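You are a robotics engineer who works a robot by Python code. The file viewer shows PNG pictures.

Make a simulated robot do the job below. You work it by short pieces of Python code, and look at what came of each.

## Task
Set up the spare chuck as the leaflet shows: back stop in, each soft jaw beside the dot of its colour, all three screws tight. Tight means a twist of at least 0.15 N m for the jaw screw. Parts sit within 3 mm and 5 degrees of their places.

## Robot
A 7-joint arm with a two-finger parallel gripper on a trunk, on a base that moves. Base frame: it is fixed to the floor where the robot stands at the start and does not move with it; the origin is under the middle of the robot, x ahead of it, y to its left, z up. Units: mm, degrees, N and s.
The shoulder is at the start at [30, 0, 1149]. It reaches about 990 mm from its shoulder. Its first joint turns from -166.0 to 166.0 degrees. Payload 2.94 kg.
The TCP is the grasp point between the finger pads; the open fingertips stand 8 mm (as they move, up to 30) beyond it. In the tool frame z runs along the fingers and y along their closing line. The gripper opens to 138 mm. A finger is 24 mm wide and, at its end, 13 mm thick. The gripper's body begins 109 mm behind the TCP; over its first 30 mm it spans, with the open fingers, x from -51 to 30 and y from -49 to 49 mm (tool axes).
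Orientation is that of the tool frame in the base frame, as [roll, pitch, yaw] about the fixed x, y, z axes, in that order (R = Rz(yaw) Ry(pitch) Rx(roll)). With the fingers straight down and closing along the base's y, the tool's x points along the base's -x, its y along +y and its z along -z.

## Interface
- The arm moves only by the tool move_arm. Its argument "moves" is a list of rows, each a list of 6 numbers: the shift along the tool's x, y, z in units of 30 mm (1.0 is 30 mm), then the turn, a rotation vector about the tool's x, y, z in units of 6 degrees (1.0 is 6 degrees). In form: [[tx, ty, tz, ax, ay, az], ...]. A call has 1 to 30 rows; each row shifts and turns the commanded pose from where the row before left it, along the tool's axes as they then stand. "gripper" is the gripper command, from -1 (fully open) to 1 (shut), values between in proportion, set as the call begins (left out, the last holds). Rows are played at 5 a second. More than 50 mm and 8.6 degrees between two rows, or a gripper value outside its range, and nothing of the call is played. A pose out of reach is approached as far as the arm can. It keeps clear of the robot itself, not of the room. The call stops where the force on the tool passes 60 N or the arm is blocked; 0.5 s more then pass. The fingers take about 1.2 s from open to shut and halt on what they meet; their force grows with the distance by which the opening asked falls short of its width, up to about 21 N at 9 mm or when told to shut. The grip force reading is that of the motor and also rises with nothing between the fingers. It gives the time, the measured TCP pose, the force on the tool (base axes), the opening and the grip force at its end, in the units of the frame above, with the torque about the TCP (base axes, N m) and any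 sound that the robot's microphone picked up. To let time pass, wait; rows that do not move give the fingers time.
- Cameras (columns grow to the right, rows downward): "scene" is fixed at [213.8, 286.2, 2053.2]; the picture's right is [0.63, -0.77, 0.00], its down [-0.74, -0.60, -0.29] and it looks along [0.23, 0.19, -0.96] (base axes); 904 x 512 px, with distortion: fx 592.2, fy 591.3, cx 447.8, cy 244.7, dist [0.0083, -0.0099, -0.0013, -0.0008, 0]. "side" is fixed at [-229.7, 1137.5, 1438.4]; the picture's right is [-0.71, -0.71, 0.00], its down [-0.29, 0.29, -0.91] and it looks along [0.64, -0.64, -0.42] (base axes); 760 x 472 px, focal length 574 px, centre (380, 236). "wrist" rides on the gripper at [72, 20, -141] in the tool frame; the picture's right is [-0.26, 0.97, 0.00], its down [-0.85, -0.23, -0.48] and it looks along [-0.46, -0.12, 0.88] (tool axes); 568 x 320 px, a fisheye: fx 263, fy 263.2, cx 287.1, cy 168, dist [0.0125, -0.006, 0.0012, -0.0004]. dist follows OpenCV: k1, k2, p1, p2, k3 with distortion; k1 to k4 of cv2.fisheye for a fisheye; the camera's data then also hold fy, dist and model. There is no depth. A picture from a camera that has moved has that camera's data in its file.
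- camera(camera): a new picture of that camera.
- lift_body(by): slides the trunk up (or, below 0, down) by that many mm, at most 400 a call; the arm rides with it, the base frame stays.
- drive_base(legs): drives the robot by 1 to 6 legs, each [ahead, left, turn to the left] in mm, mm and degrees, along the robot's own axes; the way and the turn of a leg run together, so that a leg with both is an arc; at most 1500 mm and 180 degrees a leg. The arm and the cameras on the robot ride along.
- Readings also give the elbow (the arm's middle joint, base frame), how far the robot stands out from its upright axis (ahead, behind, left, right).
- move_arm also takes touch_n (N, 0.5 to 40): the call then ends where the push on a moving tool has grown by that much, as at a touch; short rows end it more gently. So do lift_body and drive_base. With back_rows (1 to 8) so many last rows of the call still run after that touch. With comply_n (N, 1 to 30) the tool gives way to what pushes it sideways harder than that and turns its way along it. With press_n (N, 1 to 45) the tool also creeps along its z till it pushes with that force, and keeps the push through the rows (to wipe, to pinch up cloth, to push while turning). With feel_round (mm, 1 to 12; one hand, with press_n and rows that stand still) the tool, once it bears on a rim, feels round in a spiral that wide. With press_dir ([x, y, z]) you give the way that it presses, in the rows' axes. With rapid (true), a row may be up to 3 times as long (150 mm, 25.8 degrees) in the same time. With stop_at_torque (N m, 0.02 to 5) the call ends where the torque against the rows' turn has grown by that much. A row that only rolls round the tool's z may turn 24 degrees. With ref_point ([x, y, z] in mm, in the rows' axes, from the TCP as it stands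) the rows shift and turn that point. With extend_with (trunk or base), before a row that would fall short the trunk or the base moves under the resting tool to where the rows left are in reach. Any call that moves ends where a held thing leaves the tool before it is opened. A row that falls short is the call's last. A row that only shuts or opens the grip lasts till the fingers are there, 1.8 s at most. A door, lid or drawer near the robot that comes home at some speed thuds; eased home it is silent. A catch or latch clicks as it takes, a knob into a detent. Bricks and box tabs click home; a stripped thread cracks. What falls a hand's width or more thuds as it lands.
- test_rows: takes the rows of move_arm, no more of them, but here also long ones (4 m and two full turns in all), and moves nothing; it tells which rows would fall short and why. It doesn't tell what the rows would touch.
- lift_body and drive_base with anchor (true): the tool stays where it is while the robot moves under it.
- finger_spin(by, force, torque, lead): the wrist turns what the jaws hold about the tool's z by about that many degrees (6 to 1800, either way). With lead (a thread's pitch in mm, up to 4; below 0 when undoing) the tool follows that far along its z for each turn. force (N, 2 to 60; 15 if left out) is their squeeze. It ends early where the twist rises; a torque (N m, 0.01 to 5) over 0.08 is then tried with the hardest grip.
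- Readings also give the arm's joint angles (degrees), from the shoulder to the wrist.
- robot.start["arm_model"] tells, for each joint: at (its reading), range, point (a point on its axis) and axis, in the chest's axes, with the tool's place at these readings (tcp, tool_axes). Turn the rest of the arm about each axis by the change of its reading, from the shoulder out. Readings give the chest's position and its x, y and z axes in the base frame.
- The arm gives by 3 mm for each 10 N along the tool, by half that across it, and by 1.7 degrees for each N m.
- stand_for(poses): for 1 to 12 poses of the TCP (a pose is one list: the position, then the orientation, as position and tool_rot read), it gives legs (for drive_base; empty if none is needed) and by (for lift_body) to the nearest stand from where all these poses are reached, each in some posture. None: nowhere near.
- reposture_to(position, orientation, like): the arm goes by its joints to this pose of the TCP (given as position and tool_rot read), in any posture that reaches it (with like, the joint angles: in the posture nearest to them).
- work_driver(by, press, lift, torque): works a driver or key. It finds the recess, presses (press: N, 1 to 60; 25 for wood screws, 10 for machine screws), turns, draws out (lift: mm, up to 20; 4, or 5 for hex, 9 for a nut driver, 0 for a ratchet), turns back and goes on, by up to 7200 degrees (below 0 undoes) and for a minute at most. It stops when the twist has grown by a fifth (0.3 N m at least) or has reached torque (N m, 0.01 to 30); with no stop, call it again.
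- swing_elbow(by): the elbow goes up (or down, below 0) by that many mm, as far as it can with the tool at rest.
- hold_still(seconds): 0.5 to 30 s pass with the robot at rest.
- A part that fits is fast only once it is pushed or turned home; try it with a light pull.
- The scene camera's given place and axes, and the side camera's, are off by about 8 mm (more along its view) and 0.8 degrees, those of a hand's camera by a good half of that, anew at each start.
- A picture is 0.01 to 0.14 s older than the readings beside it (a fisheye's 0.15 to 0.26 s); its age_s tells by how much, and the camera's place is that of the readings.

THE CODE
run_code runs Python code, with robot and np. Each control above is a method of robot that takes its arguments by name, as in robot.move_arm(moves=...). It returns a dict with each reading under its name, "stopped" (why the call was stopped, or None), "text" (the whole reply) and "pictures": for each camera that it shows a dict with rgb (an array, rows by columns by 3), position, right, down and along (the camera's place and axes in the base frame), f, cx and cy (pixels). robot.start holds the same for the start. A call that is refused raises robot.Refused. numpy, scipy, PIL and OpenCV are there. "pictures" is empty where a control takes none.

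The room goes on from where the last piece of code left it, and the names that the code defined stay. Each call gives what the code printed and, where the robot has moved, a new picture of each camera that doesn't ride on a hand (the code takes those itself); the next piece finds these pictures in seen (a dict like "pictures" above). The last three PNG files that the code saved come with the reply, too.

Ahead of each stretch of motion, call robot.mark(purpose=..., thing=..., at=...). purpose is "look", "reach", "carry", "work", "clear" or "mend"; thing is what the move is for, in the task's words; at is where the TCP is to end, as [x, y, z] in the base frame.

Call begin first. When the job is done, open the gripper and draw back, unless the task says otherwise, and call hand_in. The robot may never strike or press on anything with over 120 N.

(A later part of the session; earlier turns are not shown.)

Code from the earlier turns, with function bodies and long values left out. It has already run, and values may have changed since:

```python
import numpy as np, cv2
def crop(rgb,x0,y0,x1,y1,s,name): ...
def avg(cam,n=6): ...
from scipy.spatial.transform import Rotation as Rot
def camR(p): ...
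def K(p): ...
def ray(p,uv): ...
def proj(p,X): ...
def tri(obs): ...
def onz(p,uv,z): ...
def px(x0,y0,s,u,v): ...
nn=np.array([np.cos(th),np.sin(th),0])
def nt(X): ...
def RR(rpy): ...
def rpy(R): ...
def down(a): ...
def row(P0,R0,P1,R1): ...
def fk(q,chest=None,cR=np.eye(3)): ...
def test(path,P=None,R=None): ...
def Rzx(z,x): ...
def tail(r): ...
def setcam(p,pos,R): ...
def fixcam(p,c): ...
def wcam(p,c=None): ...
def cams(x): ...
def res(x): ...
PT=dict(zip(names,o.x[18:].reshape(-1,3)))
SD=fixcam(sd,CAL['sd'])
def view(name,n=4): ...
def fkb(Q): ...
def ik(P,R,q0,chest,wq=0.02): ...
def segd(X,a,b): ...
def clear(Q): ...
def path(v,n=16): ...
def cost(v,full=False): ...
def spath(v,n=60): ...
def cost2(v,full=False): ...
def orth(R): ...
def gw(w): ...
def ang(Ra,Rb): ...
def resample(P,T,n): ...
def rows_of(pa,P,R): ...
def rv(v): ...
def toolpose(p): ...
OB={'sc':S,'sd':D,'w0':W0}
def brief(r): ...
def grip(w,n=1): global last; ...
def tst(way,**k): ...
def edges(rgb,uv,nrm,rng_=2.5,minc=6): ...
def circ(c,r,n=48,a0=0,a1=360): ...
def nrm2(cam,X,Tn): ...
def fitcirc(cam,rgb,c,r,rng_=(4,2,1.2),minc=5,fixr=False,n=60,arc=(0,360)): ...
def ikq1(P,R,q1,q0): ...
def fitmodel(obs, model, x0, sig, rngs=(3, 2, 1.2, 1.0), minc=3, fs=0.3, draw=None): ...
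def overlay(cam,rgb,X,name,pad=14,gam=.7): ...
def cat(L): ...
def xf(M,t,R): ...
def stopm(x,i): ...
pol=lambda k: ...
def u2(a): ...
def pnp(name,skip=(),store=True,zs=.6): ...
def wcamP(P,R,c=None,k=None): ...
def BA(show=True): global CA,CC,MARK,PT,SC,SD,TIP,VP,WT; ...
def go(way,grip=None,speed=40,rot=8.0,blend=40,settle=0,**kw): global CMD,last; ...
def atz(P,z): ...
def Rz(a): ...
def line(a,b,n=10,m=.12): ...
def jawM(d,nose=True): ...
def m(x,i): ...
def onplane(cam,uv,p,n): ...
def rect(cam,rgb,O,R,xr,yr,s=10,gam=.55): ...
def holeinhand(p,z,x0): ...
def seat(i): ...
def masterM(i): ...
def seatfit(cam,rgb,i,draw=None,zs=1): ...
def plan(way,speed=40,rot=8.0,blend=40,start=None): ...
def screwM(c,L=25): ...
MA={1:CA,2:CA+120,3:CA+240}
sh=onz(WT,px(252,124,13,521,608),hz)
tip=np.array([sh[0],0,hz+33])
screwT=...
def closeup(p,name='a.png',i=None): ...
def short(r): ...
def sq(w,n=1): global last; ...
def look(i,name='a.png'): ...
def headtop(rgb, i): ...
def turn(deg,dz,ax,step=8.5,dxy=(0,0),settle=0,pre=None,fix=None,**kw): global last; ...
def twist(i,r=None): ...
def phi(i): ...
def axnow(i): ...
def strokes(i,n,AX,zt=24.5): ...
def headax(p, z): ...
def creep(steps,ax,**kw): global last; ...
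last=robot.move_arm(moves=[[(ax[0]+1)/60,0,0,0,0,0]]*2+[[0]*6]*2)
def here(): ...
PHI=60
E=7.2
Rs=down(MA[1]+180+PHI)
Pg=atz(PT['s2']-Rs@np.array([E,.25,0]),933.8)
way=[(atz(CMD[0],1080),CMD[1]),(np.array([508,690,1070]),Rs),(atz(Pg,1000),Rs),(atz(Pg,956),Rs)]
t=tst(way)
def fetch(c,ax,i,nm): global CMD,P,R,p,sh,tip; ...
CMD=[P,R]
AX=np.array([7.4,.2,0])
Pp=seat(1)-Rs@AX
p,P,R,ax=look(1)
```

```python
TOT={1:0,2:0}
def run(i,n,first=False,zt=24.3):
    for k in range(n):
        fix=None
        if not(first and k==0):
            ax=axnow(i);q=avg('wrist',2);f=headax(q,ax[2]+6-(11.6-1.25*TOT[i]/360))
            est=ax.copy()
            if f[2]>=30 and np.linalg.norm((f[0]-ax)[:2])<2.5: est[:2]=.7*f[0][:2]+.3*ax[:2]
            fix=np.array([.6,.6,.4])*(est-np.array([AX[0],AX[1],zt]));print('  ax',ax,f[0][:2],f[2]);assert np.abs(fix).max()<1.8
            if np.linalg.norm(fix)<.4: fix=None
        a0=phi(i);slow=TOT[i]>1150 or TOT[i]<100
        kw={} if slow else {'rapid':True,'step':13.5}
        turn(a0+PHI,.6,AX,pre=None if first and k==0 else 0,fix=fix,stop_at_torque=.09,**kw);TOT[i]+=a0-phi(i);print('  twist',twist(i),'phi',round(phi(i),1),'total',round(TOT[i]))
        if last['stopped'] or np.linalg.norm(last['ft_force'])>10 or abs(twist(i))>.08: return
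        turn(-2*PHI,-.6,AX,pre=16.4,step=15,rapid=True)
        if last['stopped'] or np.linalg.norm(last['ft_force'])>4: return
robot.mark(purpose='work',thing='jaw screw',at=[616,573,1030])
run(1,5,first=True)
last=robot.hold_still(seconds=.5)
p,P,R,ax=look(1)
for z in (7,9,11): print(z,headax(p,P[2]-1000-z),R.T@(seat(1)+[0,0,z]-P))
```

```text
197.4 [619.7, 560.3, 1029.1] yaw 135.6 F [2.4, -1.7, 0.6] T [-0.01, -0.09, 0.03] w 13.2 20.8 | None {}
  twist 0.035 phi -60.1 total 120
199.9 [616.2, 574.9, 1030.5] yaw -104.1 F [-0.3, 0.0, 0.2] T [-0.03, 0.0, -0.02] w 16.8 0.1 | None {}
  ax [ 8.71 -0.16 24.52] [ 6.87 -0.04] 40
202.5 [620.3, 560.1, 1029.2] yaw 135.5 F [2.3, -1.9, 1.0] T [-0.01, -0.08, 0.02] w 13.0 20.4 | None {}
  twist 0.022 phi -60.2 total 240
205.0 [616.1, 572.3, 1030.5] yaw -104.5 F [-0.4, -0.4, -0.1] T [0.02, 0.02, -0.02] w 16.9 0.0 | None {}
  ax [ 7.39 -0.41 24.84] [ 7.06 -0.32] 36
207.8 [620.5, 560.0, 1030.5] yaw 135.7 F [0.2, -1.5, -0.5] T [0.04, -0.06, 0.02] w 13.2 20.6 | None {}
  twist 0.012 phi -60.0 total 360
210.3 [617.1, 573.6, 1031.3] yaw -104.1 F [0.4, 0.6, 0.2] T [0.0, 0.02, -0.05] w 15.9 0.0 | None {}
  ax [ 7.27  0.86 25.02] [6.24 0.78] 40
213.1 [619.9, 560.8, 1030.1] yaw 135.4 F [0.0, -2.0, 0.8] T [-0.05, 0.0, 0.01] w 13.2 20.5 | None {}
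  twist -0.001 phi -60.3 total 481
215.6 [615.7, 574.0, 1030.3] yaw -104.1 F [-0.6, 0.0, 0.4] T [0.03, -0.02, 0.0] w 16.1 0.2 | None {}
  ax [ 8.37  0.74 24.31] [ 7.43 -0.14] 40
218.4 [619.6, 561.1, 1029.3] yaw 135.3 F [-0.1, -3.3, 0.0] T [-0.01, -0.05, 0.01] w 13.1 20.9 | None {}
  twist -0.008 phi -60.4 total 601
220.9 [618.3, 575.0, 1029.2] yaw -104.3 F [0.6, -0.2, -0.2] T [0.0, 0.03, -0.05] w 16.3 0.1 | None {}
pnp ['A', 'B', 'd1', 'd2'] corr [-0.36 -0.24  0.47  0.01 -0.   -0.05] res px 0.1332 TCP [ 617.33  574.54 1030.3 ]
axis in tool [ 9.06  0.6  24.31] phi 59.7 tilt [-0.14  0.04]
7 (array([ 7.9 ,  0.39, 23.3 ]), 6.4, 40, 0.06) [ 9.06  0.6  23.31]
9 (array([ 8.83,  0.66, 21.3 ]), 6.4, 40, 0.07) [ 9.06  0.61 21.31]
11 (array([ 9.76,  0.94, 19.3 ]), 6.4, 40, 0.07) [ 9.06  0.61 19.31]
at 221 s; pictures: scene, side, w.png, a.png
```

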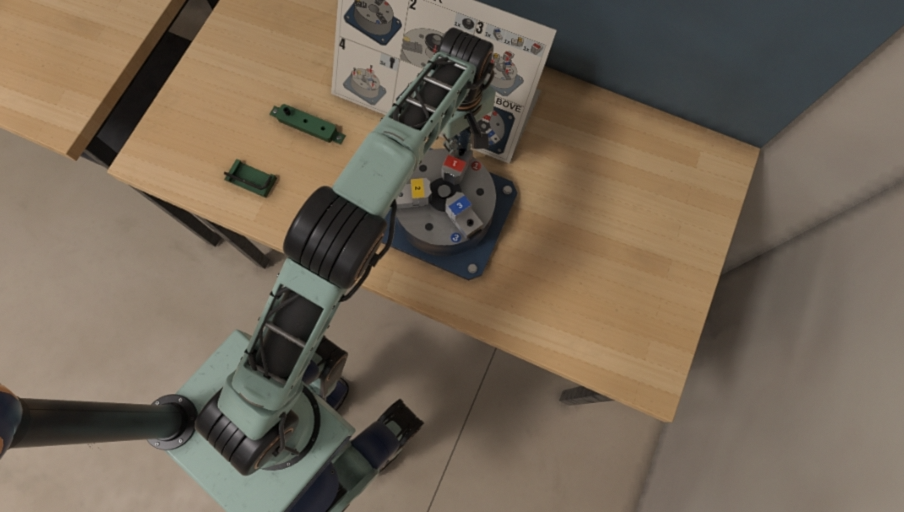

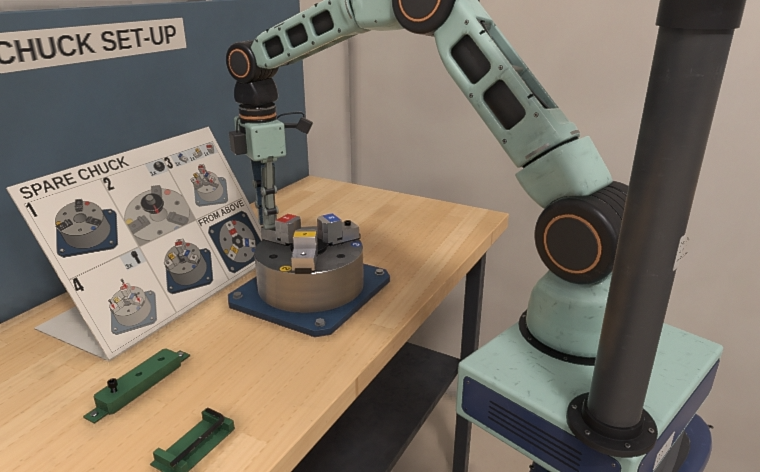

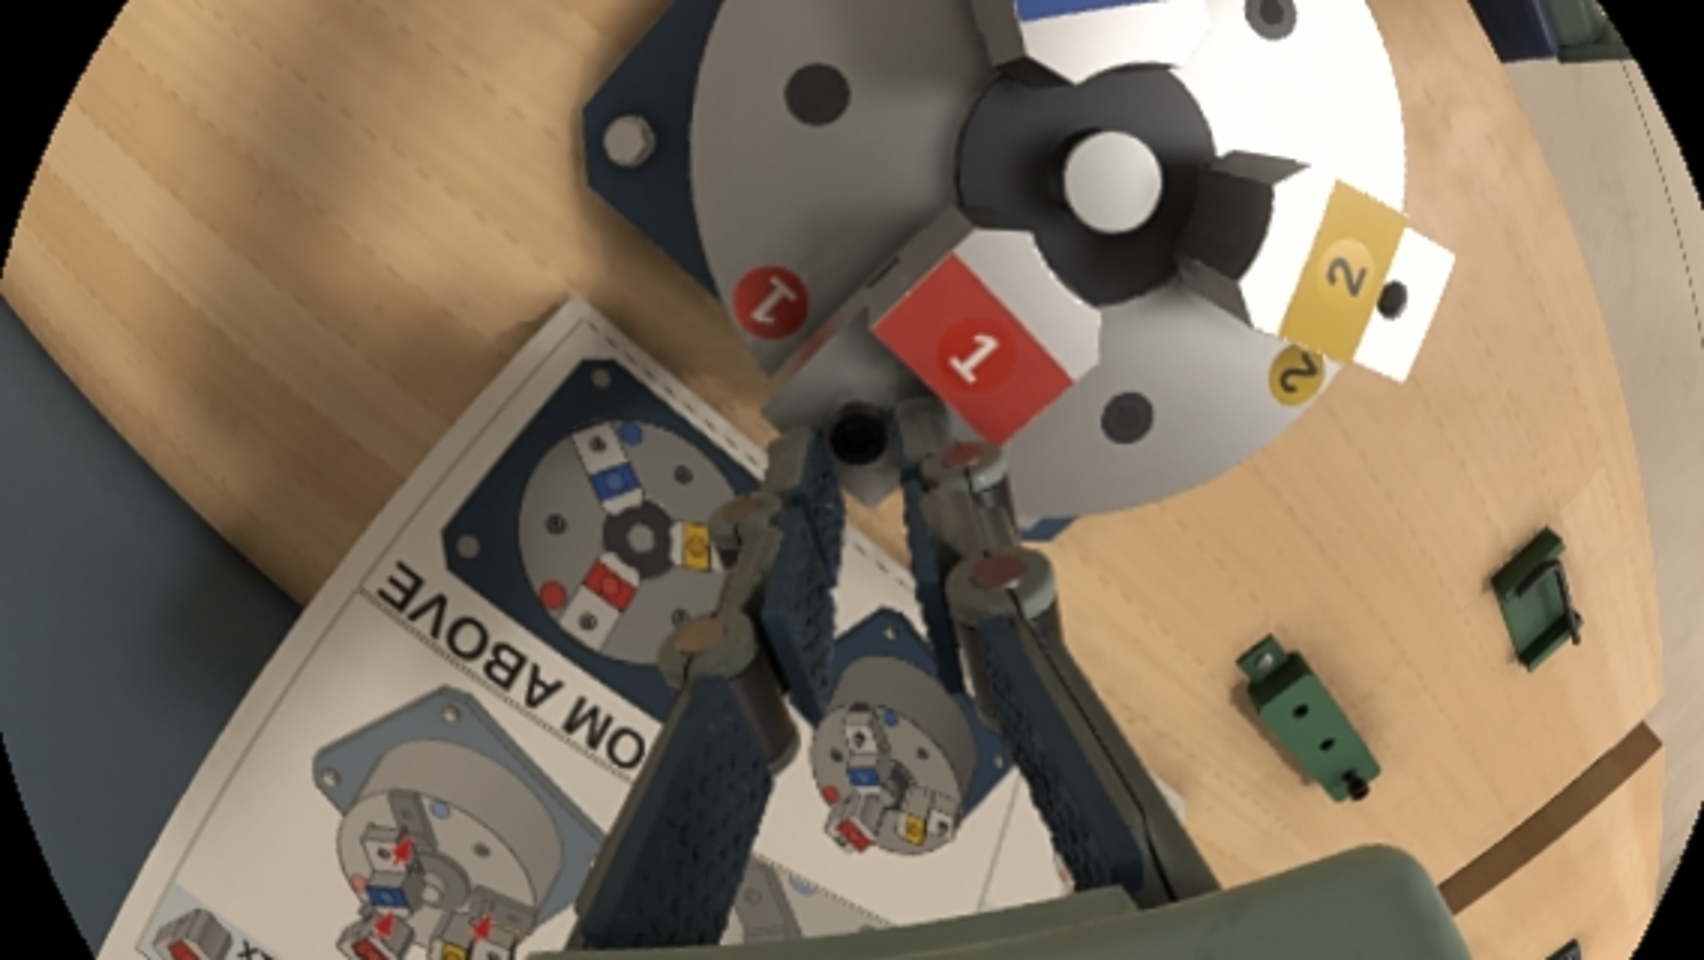

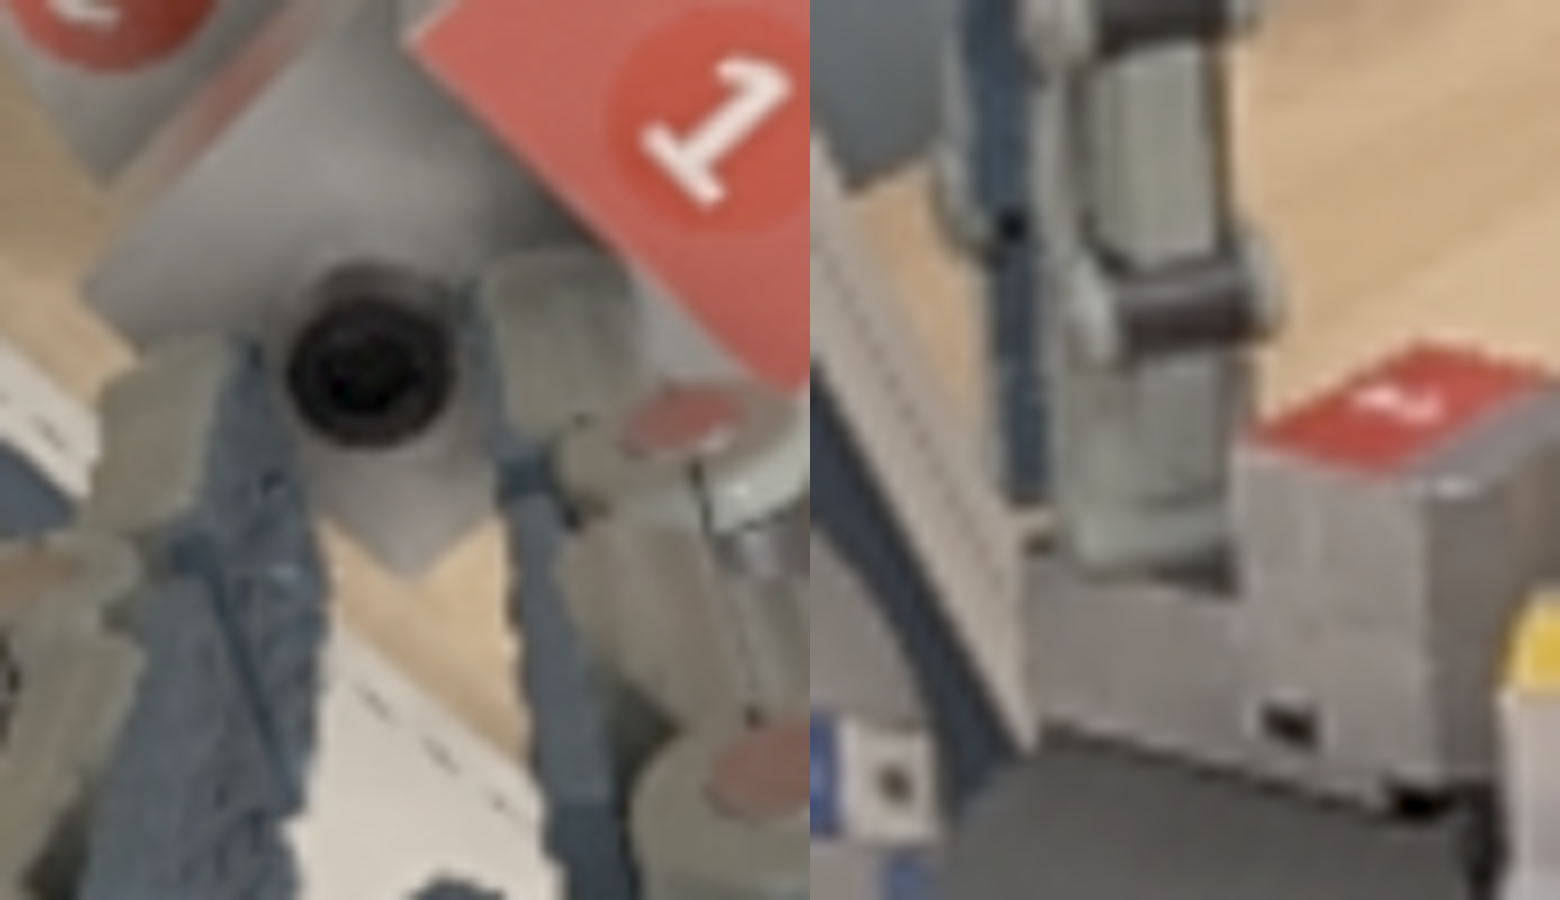

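```python
run(1,9)
```

```text
ax [ 9.49  1.26 23.84] [9.28 0.78] 40
224.3 [619.1, 559.8, 1029.1] yaw 135.4 F [1.9, -1.9, -0.3] T [-0.05, -0.06, 0.03] w 13.4 20.6 | None {}
  twist 0.033 phi -60.3 total 721
226.8 [617.8, 573.0, 1029.1] yaw -103.9 F [0.2, 0.0, 0.9] T [0.02, -0.01, -0.06] w 15.9 0.1 | None {}
  ax [ 7.85  0.94 23.83] [7.62 0.55] 40
229.5 [618.0, 560.5, 1029.6] yaw 135.3 F [-0.8, -0.7, -0.1] T [-0.02, 0.01, 0.01] w 13.2 21.2 | None {}
  twist 0.003 phi -60.4 total 842
231.9 [616.5, 571.7, 1030.7] yaw -104.4 F [0.7, 0.5, 0.6] T [0.01, -0.02, -0.03] w 16.1 0.1 | None {}
  ax [ 6.25  1.03 24.14] [7.7  0.88] 40
234.9 [620.2, 560.3, 1029.3] yaw 135.5 F [-0.6, -1.9, 0.1] T [-0.02, 0.03, 0.03] w 13.5 21.4 | None {}
  twist 0.016 phi -60.2 total 962
237.4 [618.1, 573.3, 1030.9] yaw -104.2 F [-0.3, -0.9, -0.2] T [-0.02, 0.0, 0.03] w 15.9 0.1 | None {}
  ax [ 7.57  1.82 24.48] [7.85 1.19] 40
240.3 [619.4, 560.1, 1030.2] yaw 135.6 F [-1.1, -1.3, 1.8] T [-0.04, -0.02, 0.07] w 13.3 21.2 | None {}
  twist 0.057 phi -60.1 total 1082
242.8 [617.2, 574.0, 1031.0] yaw -104.1 F [0.1, -0.2, -0.3] T [0.02, 0.02, -0.05] w 16.1 0.0 | None {}
  ax [ 8.41  0.63 24.16] [7.54 0.24] 40
245.4 [619.4, 560.1, 1028.7] yaw 135.4 F [1.6, -0.4, 0.2] T [-0.07, 0.01, 0.02] w 13.1 21.2 | None {}
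  twist 0.027 phi -60.3 total 1203
248.0 [617.1, 573.6, 1030.8] yaw -104.6 F [-0.4, 0.2, -0.2] T [0.03, -0.01, -0.01] w 15.6 0.1 | None {}
  ax [ 7.83  0.73 24.29] [6.99 0.44] 40
251.8 [620.6, 561.7, 1027.8] yaw 135.4 F [-0.6, -0.6, 0.0] T [-0.01, 0.01, -0.02] w 13.1 20.5 | None {}
  twist -0.026 phi -60.3 total 1323
254.3 [617.0, 573.5, 1030.3] yaw -104.2 F [0.4, 0.5, 0.5] T [-0.02, 0.01, 0.01] w 15.9 0.1 | None {}
  ax [ 7.51  1.03 24.05] [7.06 0.71] 40
258.1 [621.3, 560.3, 1030.4] yaw 135.4 F [0.8, -2.1, 3.2] T [-0.02, 0.01, 0.07] w 11.7 21.1 | None {}
  twist 0.06 phi -60.3 total 1443
260.8 [617.7, 572.5, 1030.9] yaw -104.3 F [0.1, 0.1, -0.6] T [-0.04, -0.02, -0.04] w 15.9 0.0 | None {}
  ax [ 7.45  1.41 24.57] [8.11 0.96] 40
262.2 [617.2, 573.5, 1031.8] yaw -108.8 F [-0.5, 1.6, 1.6] T [-0.01, 0.02, 0.03] w 11.5 21.3 | stopped in row 4: the torque grew by the amount asked; the commanded pose is now the measured one {}
  twist 0.038 phi 55.5 total 1448
at 262 s; pictures: scene, side
```

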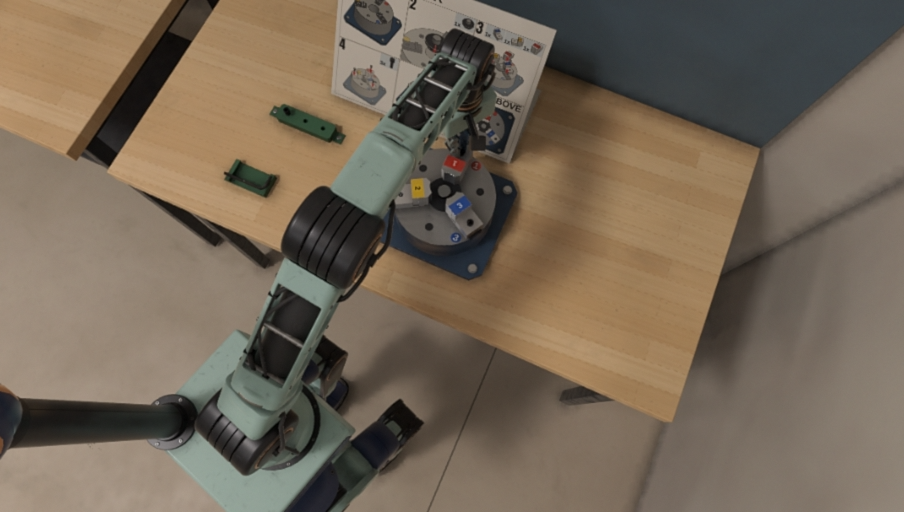

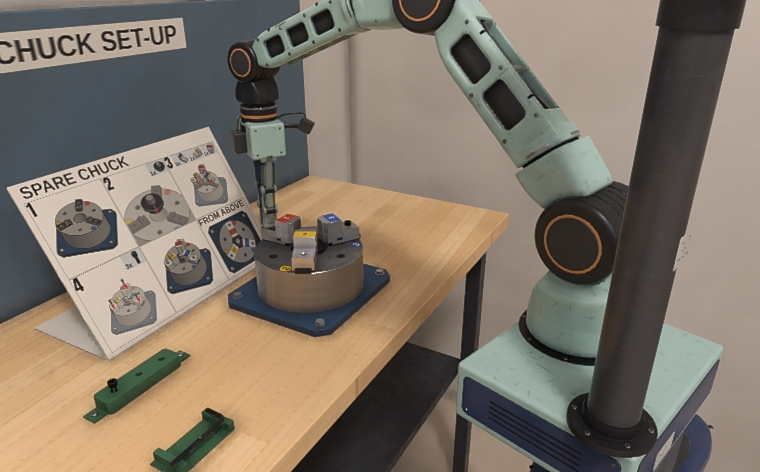

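```python
robot.mark(purpose='clear',thing='jaw screw',at=[617,574,1075])
sq(16.4,2);p,P,R,ax=look(1,None)
for z in (6,7): print(z,headax(p,P[2]-1000-z),R.T@(seat(1)+[0,0,z]-P))
CMD=[P,R]
Rs=down(MA[2]+PHI);Pg=atz(PT['s1']-Rs@np.array([-E,.25,0]),933.8)
way=[(atz(P+2*nn,1068),R)];go(way,speed=30)
way=[(np.array([560,740,1065]),down(215)),(atz(Pg,1000),Rs),(atz(Pg,956),Rs)];t=tst(way);print(t)
if 'every' in t:
    robot.mark(purpose='reach',thing='jaw screw',at=list(Pg))
    go(way,settle=2,blend=22,grip=25)
    p=view('s1a');P,R=toolpose(p);Wc=wcamP(P,R)
    AX=R.T@(PT['s1']-P);hf=headax(p,AX[2]);print(AX,hf)
    overlay(Wc,p['rgb'],screwM(PT['s1'])[0],'b.png',gam=.5,pad=25)
```

```text
263.4 [617.1, 573.5, 1031.8] yaw -108.8 F [0.35, -0.06, 0.42] T [-0.03, 0.01, 0.01] w 15.9 0.1 | None {}
pnp ['A', 'B', 'd1', 'd2'] corr [-0.01 -0.12 -0.45  0.05 -0.01  0.04] res px 0.0792 TCP [ 616.76  572.73 1031.28]
axis in tool [ 7.29  0.01 25.26] phi 55.4 tilt [0.05 0.23]
6 (array([ 7.  , -0.04, 25.28]), 6.4, 40, 0.06) [ 7.29  0.01 25.26]
7 (array([ 7.47,  0.09, 24.28]), 6.4, 40, 0.07) [ 7.28  0.01 24.26]
{'stopped': None, 'time_s': 264.5, 'position': [619.2, 574.1, 1067.9], 'tool_rot': [179.9, 0.3, -108.8], 'ft_force': [-0.4, -0.4, 0.0], 'ft_torque': [0.02, -0.05, -0.01], 'gripper_width': 15.9, 'finger_force': 0.1, 'joint angles': [0.0, 38.3, 13.4, 69.8, -8.4, 72.9, -58.2]} {"joints allow a turn about the tool's z of": [260.0, -130.0]}
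rows 3 err [ 0.51  0.84 -0.1 ] 0.11
every row is in reach
{'stopped': None, 'time_s': 267.3, 'position': [479.1, 935.3, 954.8], 'tool_rot': [180.0, -0.1, -164.1], 'ft_force': [0.3, 0.8, 0.5], 'ft_torque': [0.01, -0.02, 0.01], 'gripper_width': 25.1, 'finger_force': 0.1, 'joint angles': [-42.1, 50.5, 5.0, 66.0, -4.2, 63.8, 31.0]} {'mean force': [-0.01, -0.05, -0.81], "joints allow a turn about the tool's z of": [160.0, -230.0]}
rows 14 err [-0.62  0.92 -1.2 ] 0.21
[-8.3   0.14 40.68] (array([-10.15,   1.54,  40.68]), 6.4, 29, 0.1)
b.png origin 257 117 scale 14
at 267 s; pictures: scene, side, w.png, b.png
```

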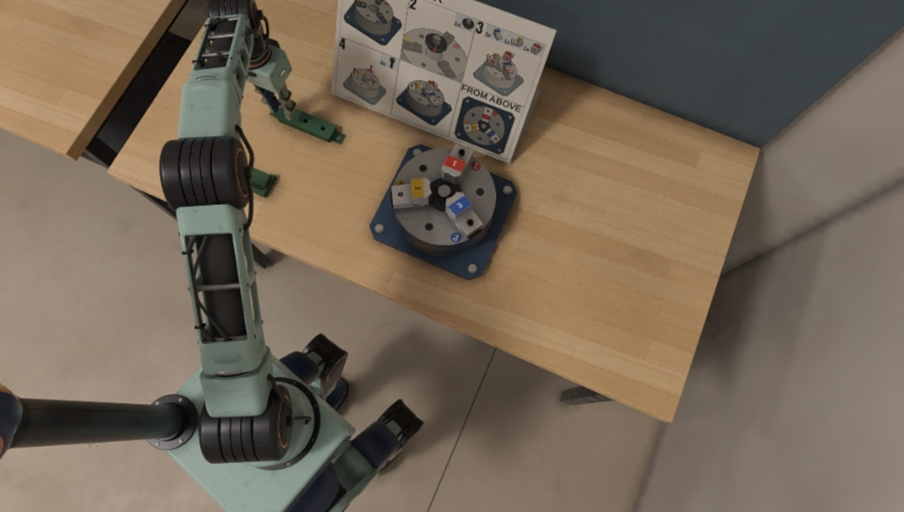

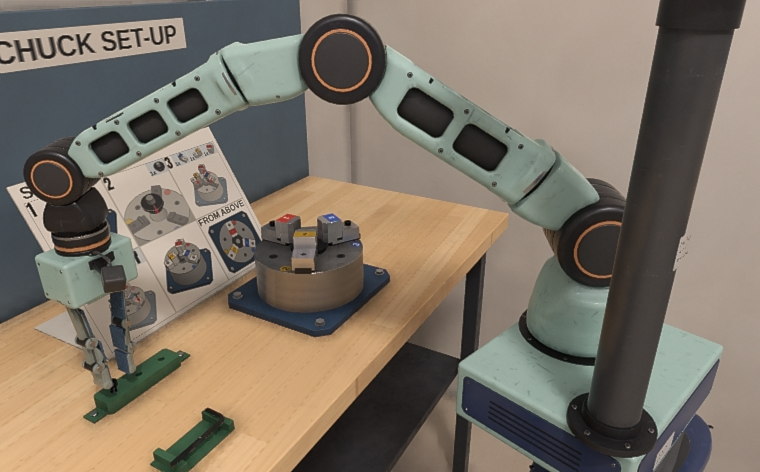

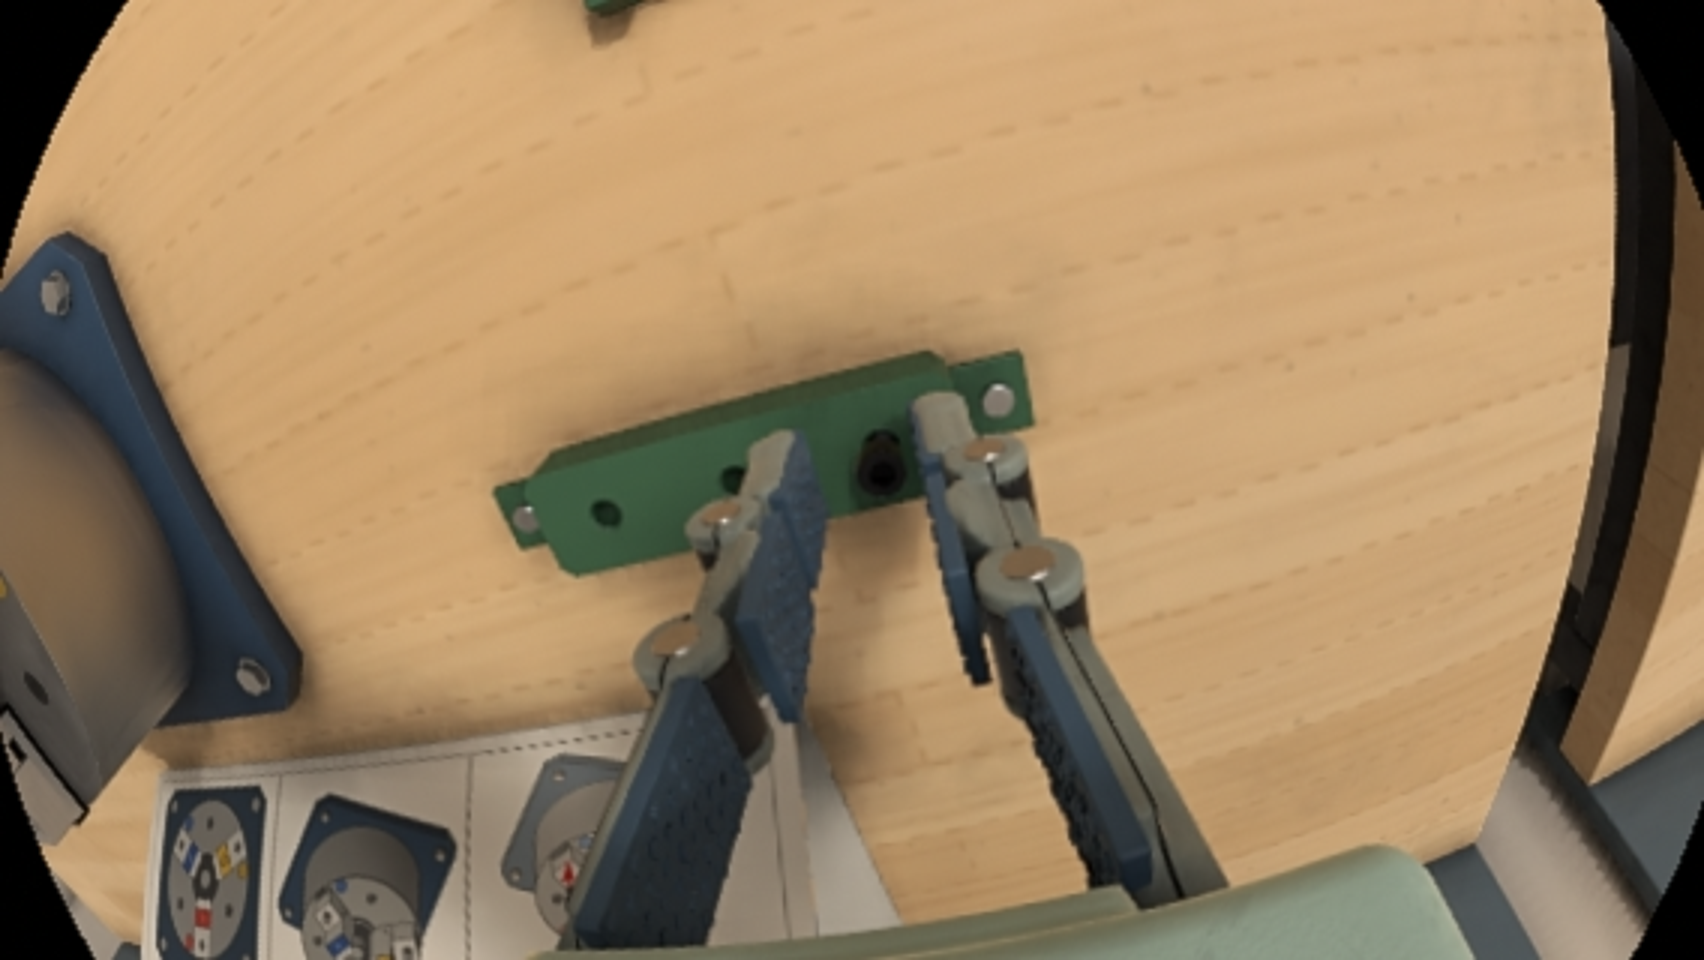

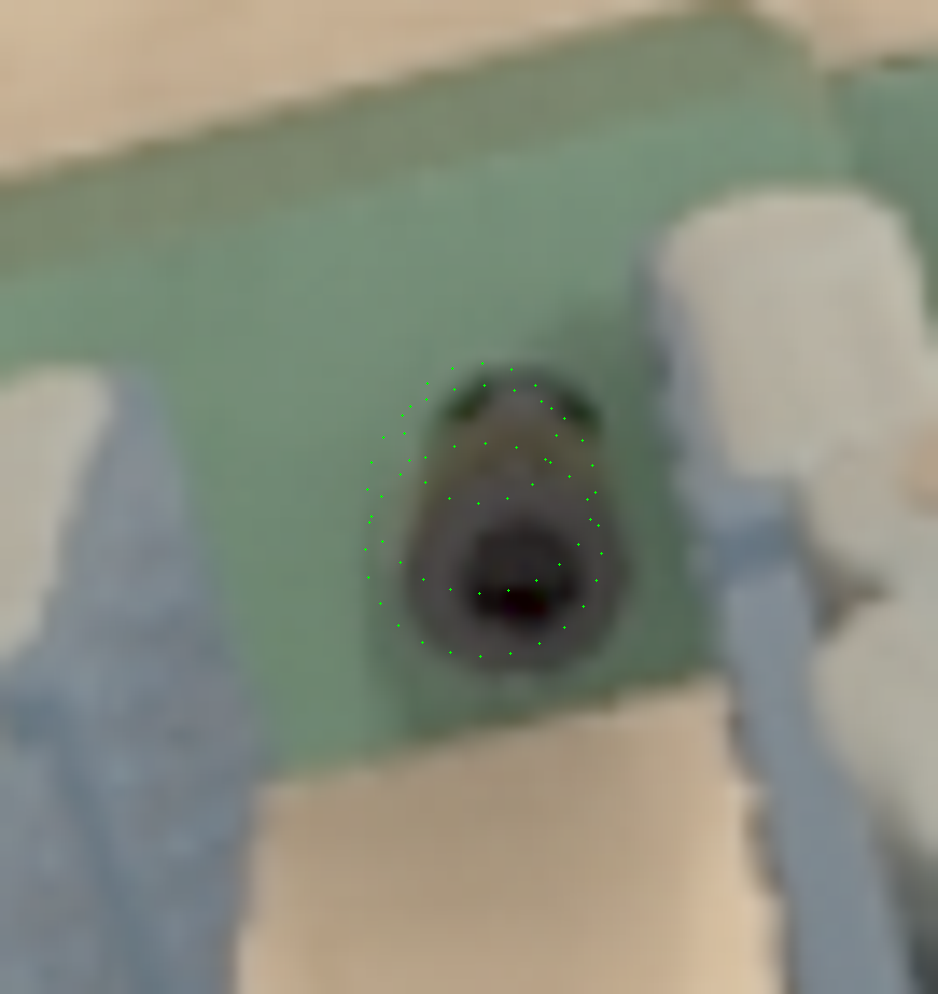

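```python
OB['s1a']={'s1':px(257,117,14,519,568),'r2':px(0,0,3,526,520),'r1':px(0,0,3,998,401),'bnl':px(0,0,3,52,295),'bfl':px(0,0,3,250,680),'lBR':px(0,0,3,160,772)}
fetch(P+R@np.array([-10.0,1.5,40.7]),np.array([-E,.25,0]),2,'s1')
```

```text
{'stopped': None, 'time_s': 268.4, 'position': [482.0, 935.4, 932.9], 'tool_rot': [-180.0, -0.1, -164.6], 'ft_force': [-0.1, -0.1, 0.3], 'ft_torque': [-0.02, 0.01, -0.03], 'gripper_width': 25.1, 'finger_force': 0.1, 'joint angles': [-42.2, 52.6, 4.8, 65.6, -4.2, 62.0, 31.5]} {"joints allow a turn about the tool's z of": [160.0, -230.0]}
rows 5 err [ 1.01 -0.76 -0.9 ] 0.33
{'stopped': None, 'time_s': 269.4, 'position': [482.0, 935.3, 932.9], 'tool_rot': [179.9, -0.1, -164.6], 'ft_force': [0.8, 0.6, -0.9], 'ft_torque': [-0.03, 0.01, -0.01], 'gripper_width': 13.4, 'finger_force': 21.1, 'joint angles': [-42.1, 52.7, 4.8, 65.6, -4.2, 62.0, 31.5]} {'mean force': [-0.12, -0.07, -0.24], "joints allow a turn about the tool's z of": [160.0, -230.0]}
in hand (array([-8.61,  0.29, 18.47]), 6.4, 17, 0.16) [-6.4   0.72 18.53]
{'stopped': None, 'time_s': 272.8, 'position': [468.9, 598.6, 1056.3], 'tool_rot': [-179.8, -0.1, -164.0], 'ft_force': [0.8, -0.4, 0.0], 'ft_torque': [0.03, 0.0, 0.05], 'gripper_width': 13.4, 'finger_force': 20.8, 'joint angles': [-13.9, 16.2, 0.0, 105.7, -0.2, 58.0, -2.1]} {'mean force': [0.23, -0.21, -0.04], "joints allow a turn about the tool's z of": [230.0, -180.0]}
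rows 15 err [0.34 0.2  0.84] 0.36
pnp ['C', 'd3'] corr [ 0.65 -0.21  0.04  0.01 -0.01 -0.02] res px 0.016800000000000002 TCP [ 469.16  598.52 1056.56]
tip err [-0.58 -0.16 -8.1 ] rot [ 0.19  0.04 -0.32] (array([-6.53,  0.09, 18.47]), 6.4, 30, 0.07)
a.png origin 252 111 scale 11
b.png origin 272 206 scale 14
at 273 s; pictures: scene, side, w.png, a.png, b.png
```

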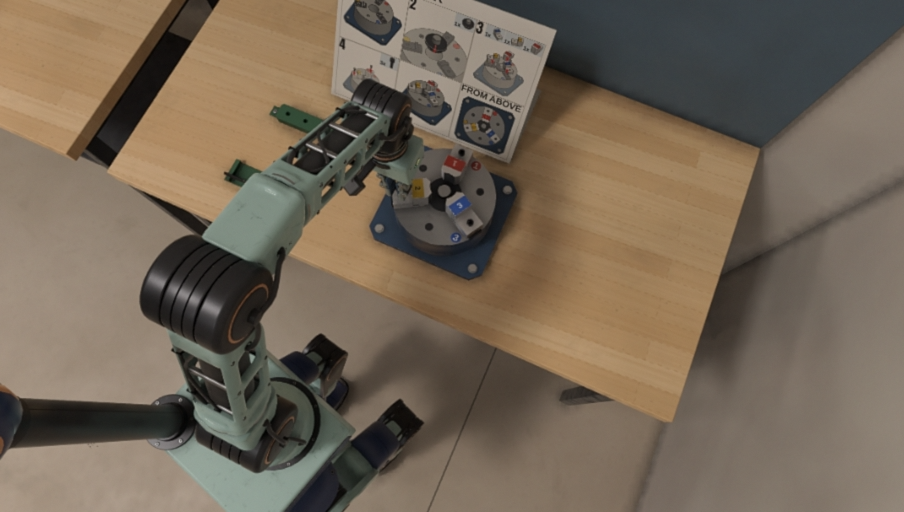

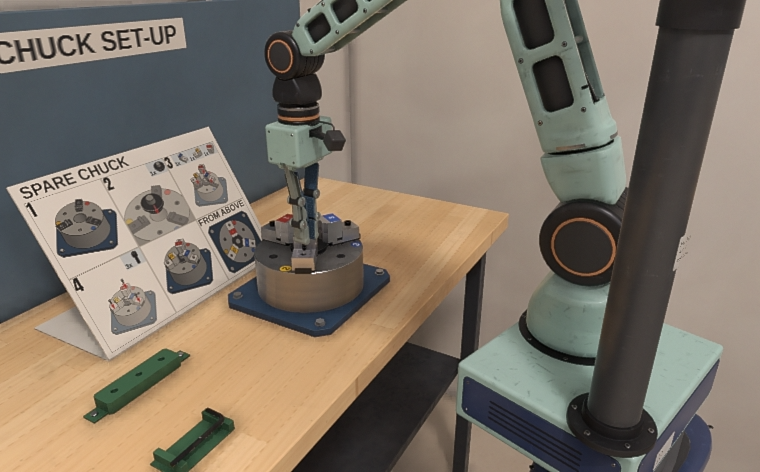

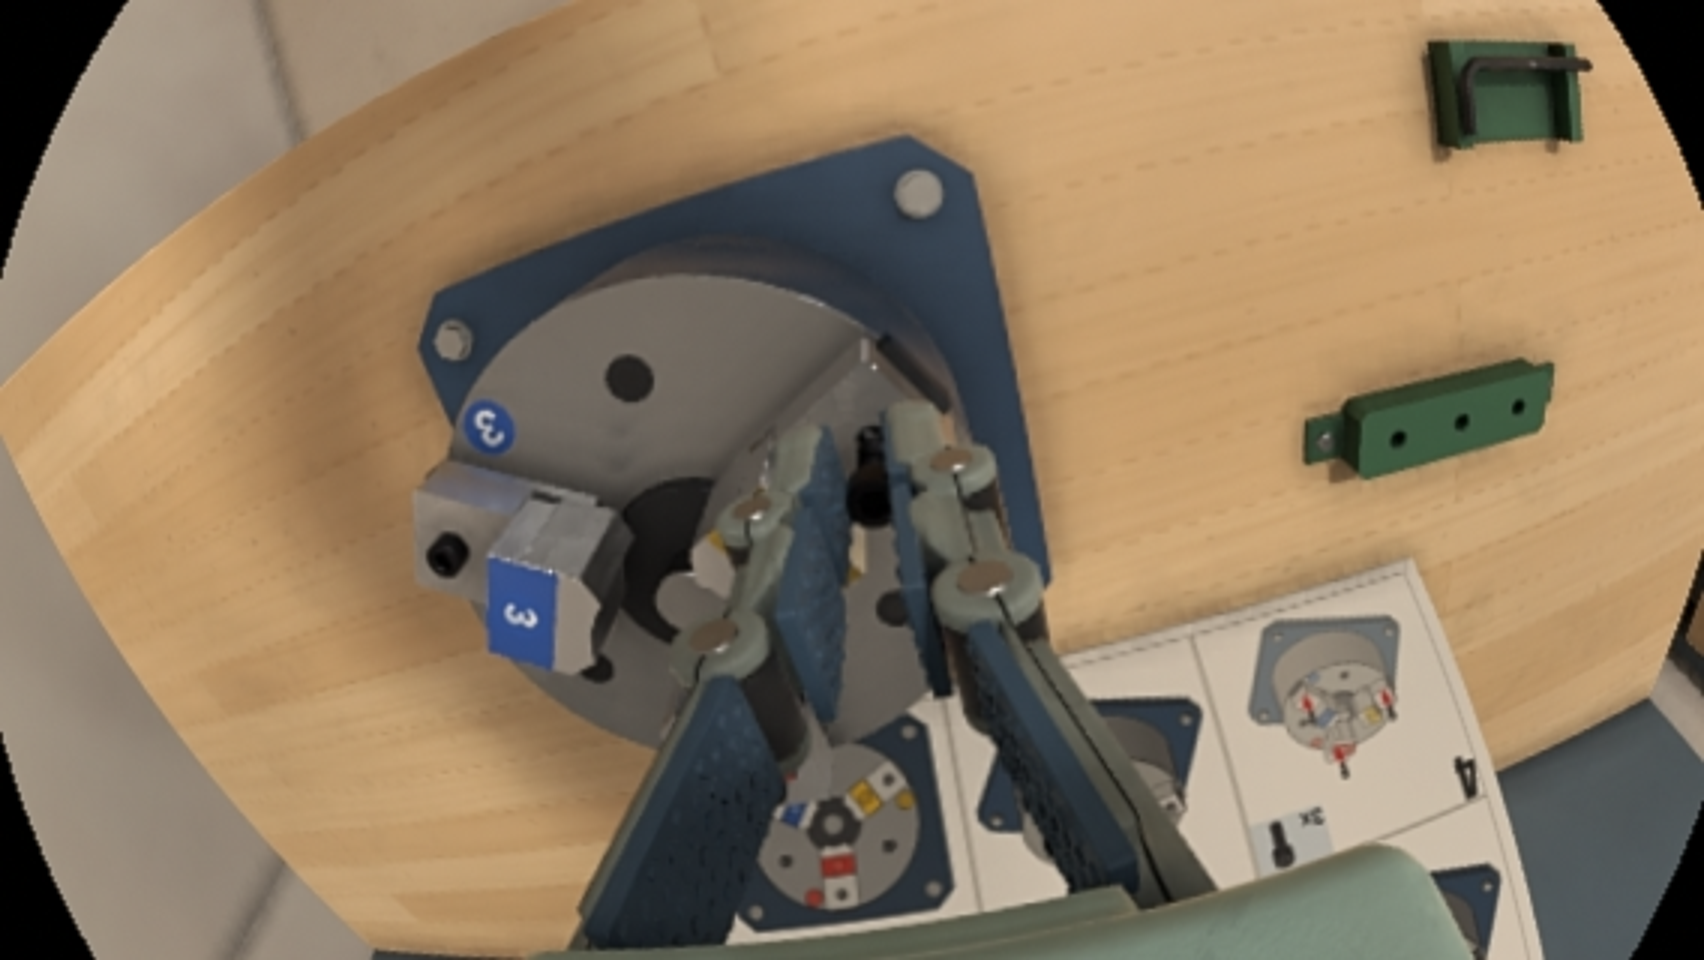

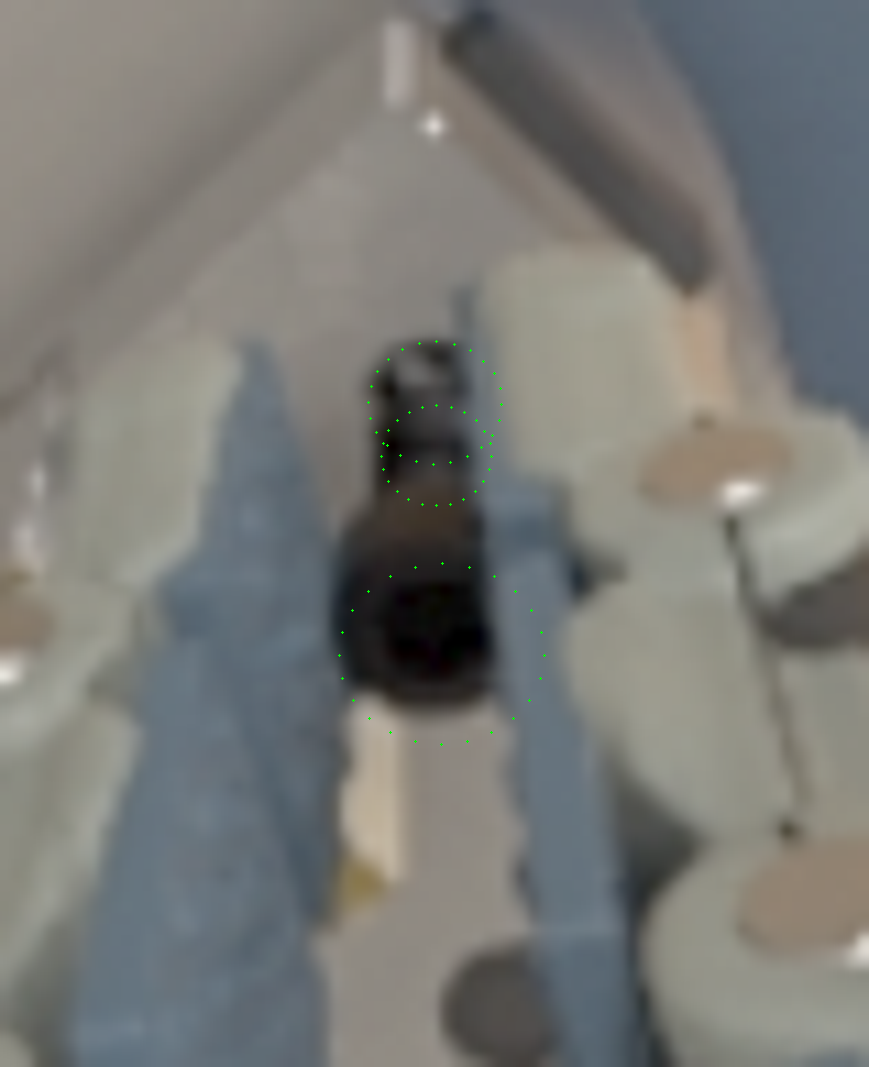

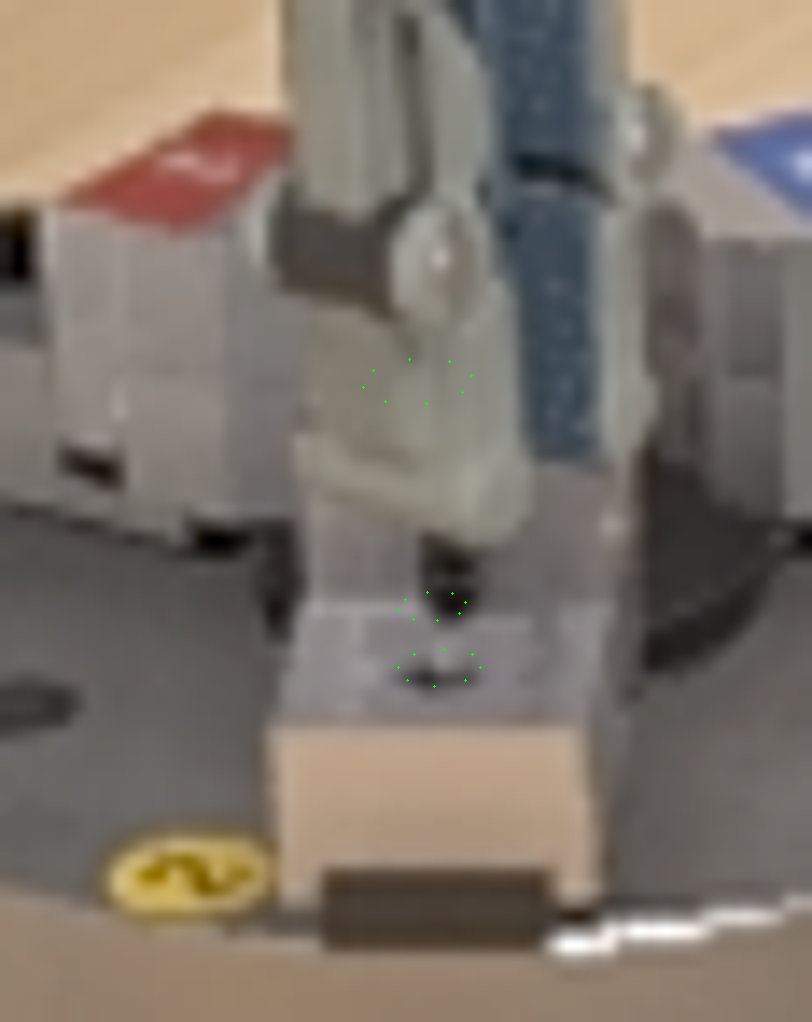

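```python
print(P,R, here())
```

```text
[ 469.16  598.52 1056.56] [[-0.96 -0.28  0.  ]
 [-0.28  0.96 -0.  ]
 [ 0.   -0.   -1.  ]] [array([ 468.51,  598.74, 1056.53]), array([[-0.96, -0.28,  0.  ],
       [-0.28,  0.96, -0.  ],
       [ 0.  , -0.  , -1.  ]])]
at 273 s; pictures: none, as the robot has not moved
```

```python
CMD=[P,R];AX=np.array([-6.5,.2,0]);Pp=seat(2)-Rs@AX
robot.mark(purpose='carry',thing='jaw screw',at=[float(v) for v in atz(Pp,1036)])
go([(atz(Pp,1052),Rs),(atz(Pp,1030),Rs)],speed=4,blend=1,touch_n=4,settle=1); _=look(2)
```

```text
{'stopped': None, 'time_s': 274.9, 'position': [471.1, 600.0, 1028.5], 'tool_rot': [-179.9, 0.0, -164.7], 'ft_force': [-1.1, -0.9, -0.3], 'ft_torque': [0.0, 0.08, 0.03], 'gripper_width': 13.4, 'finger_force': 21.3, 'joint angles': [-13.9, 18.6, 0.0, 107.4, -0.2, 54.1, -1.5]} {"joints allow a turn about the tool's z of": [230.0, -220.0]}
rows 9 err [ 0.52  0.98 -1.5 ] 0.43
pnp ['A', 'C', 'd3'] corr [ 0.4  -0.4   0.54  0.06  0.02 -0.09] res px 0.041999999999999996 TCP [ 470.92  598.99 1029.55]
axis in tool [-6.2   0.42 23.55] phi 59.7 tilt [ 0.01 -0.19]
at 275 s; pictures: scene, side, w.png, a.png
```

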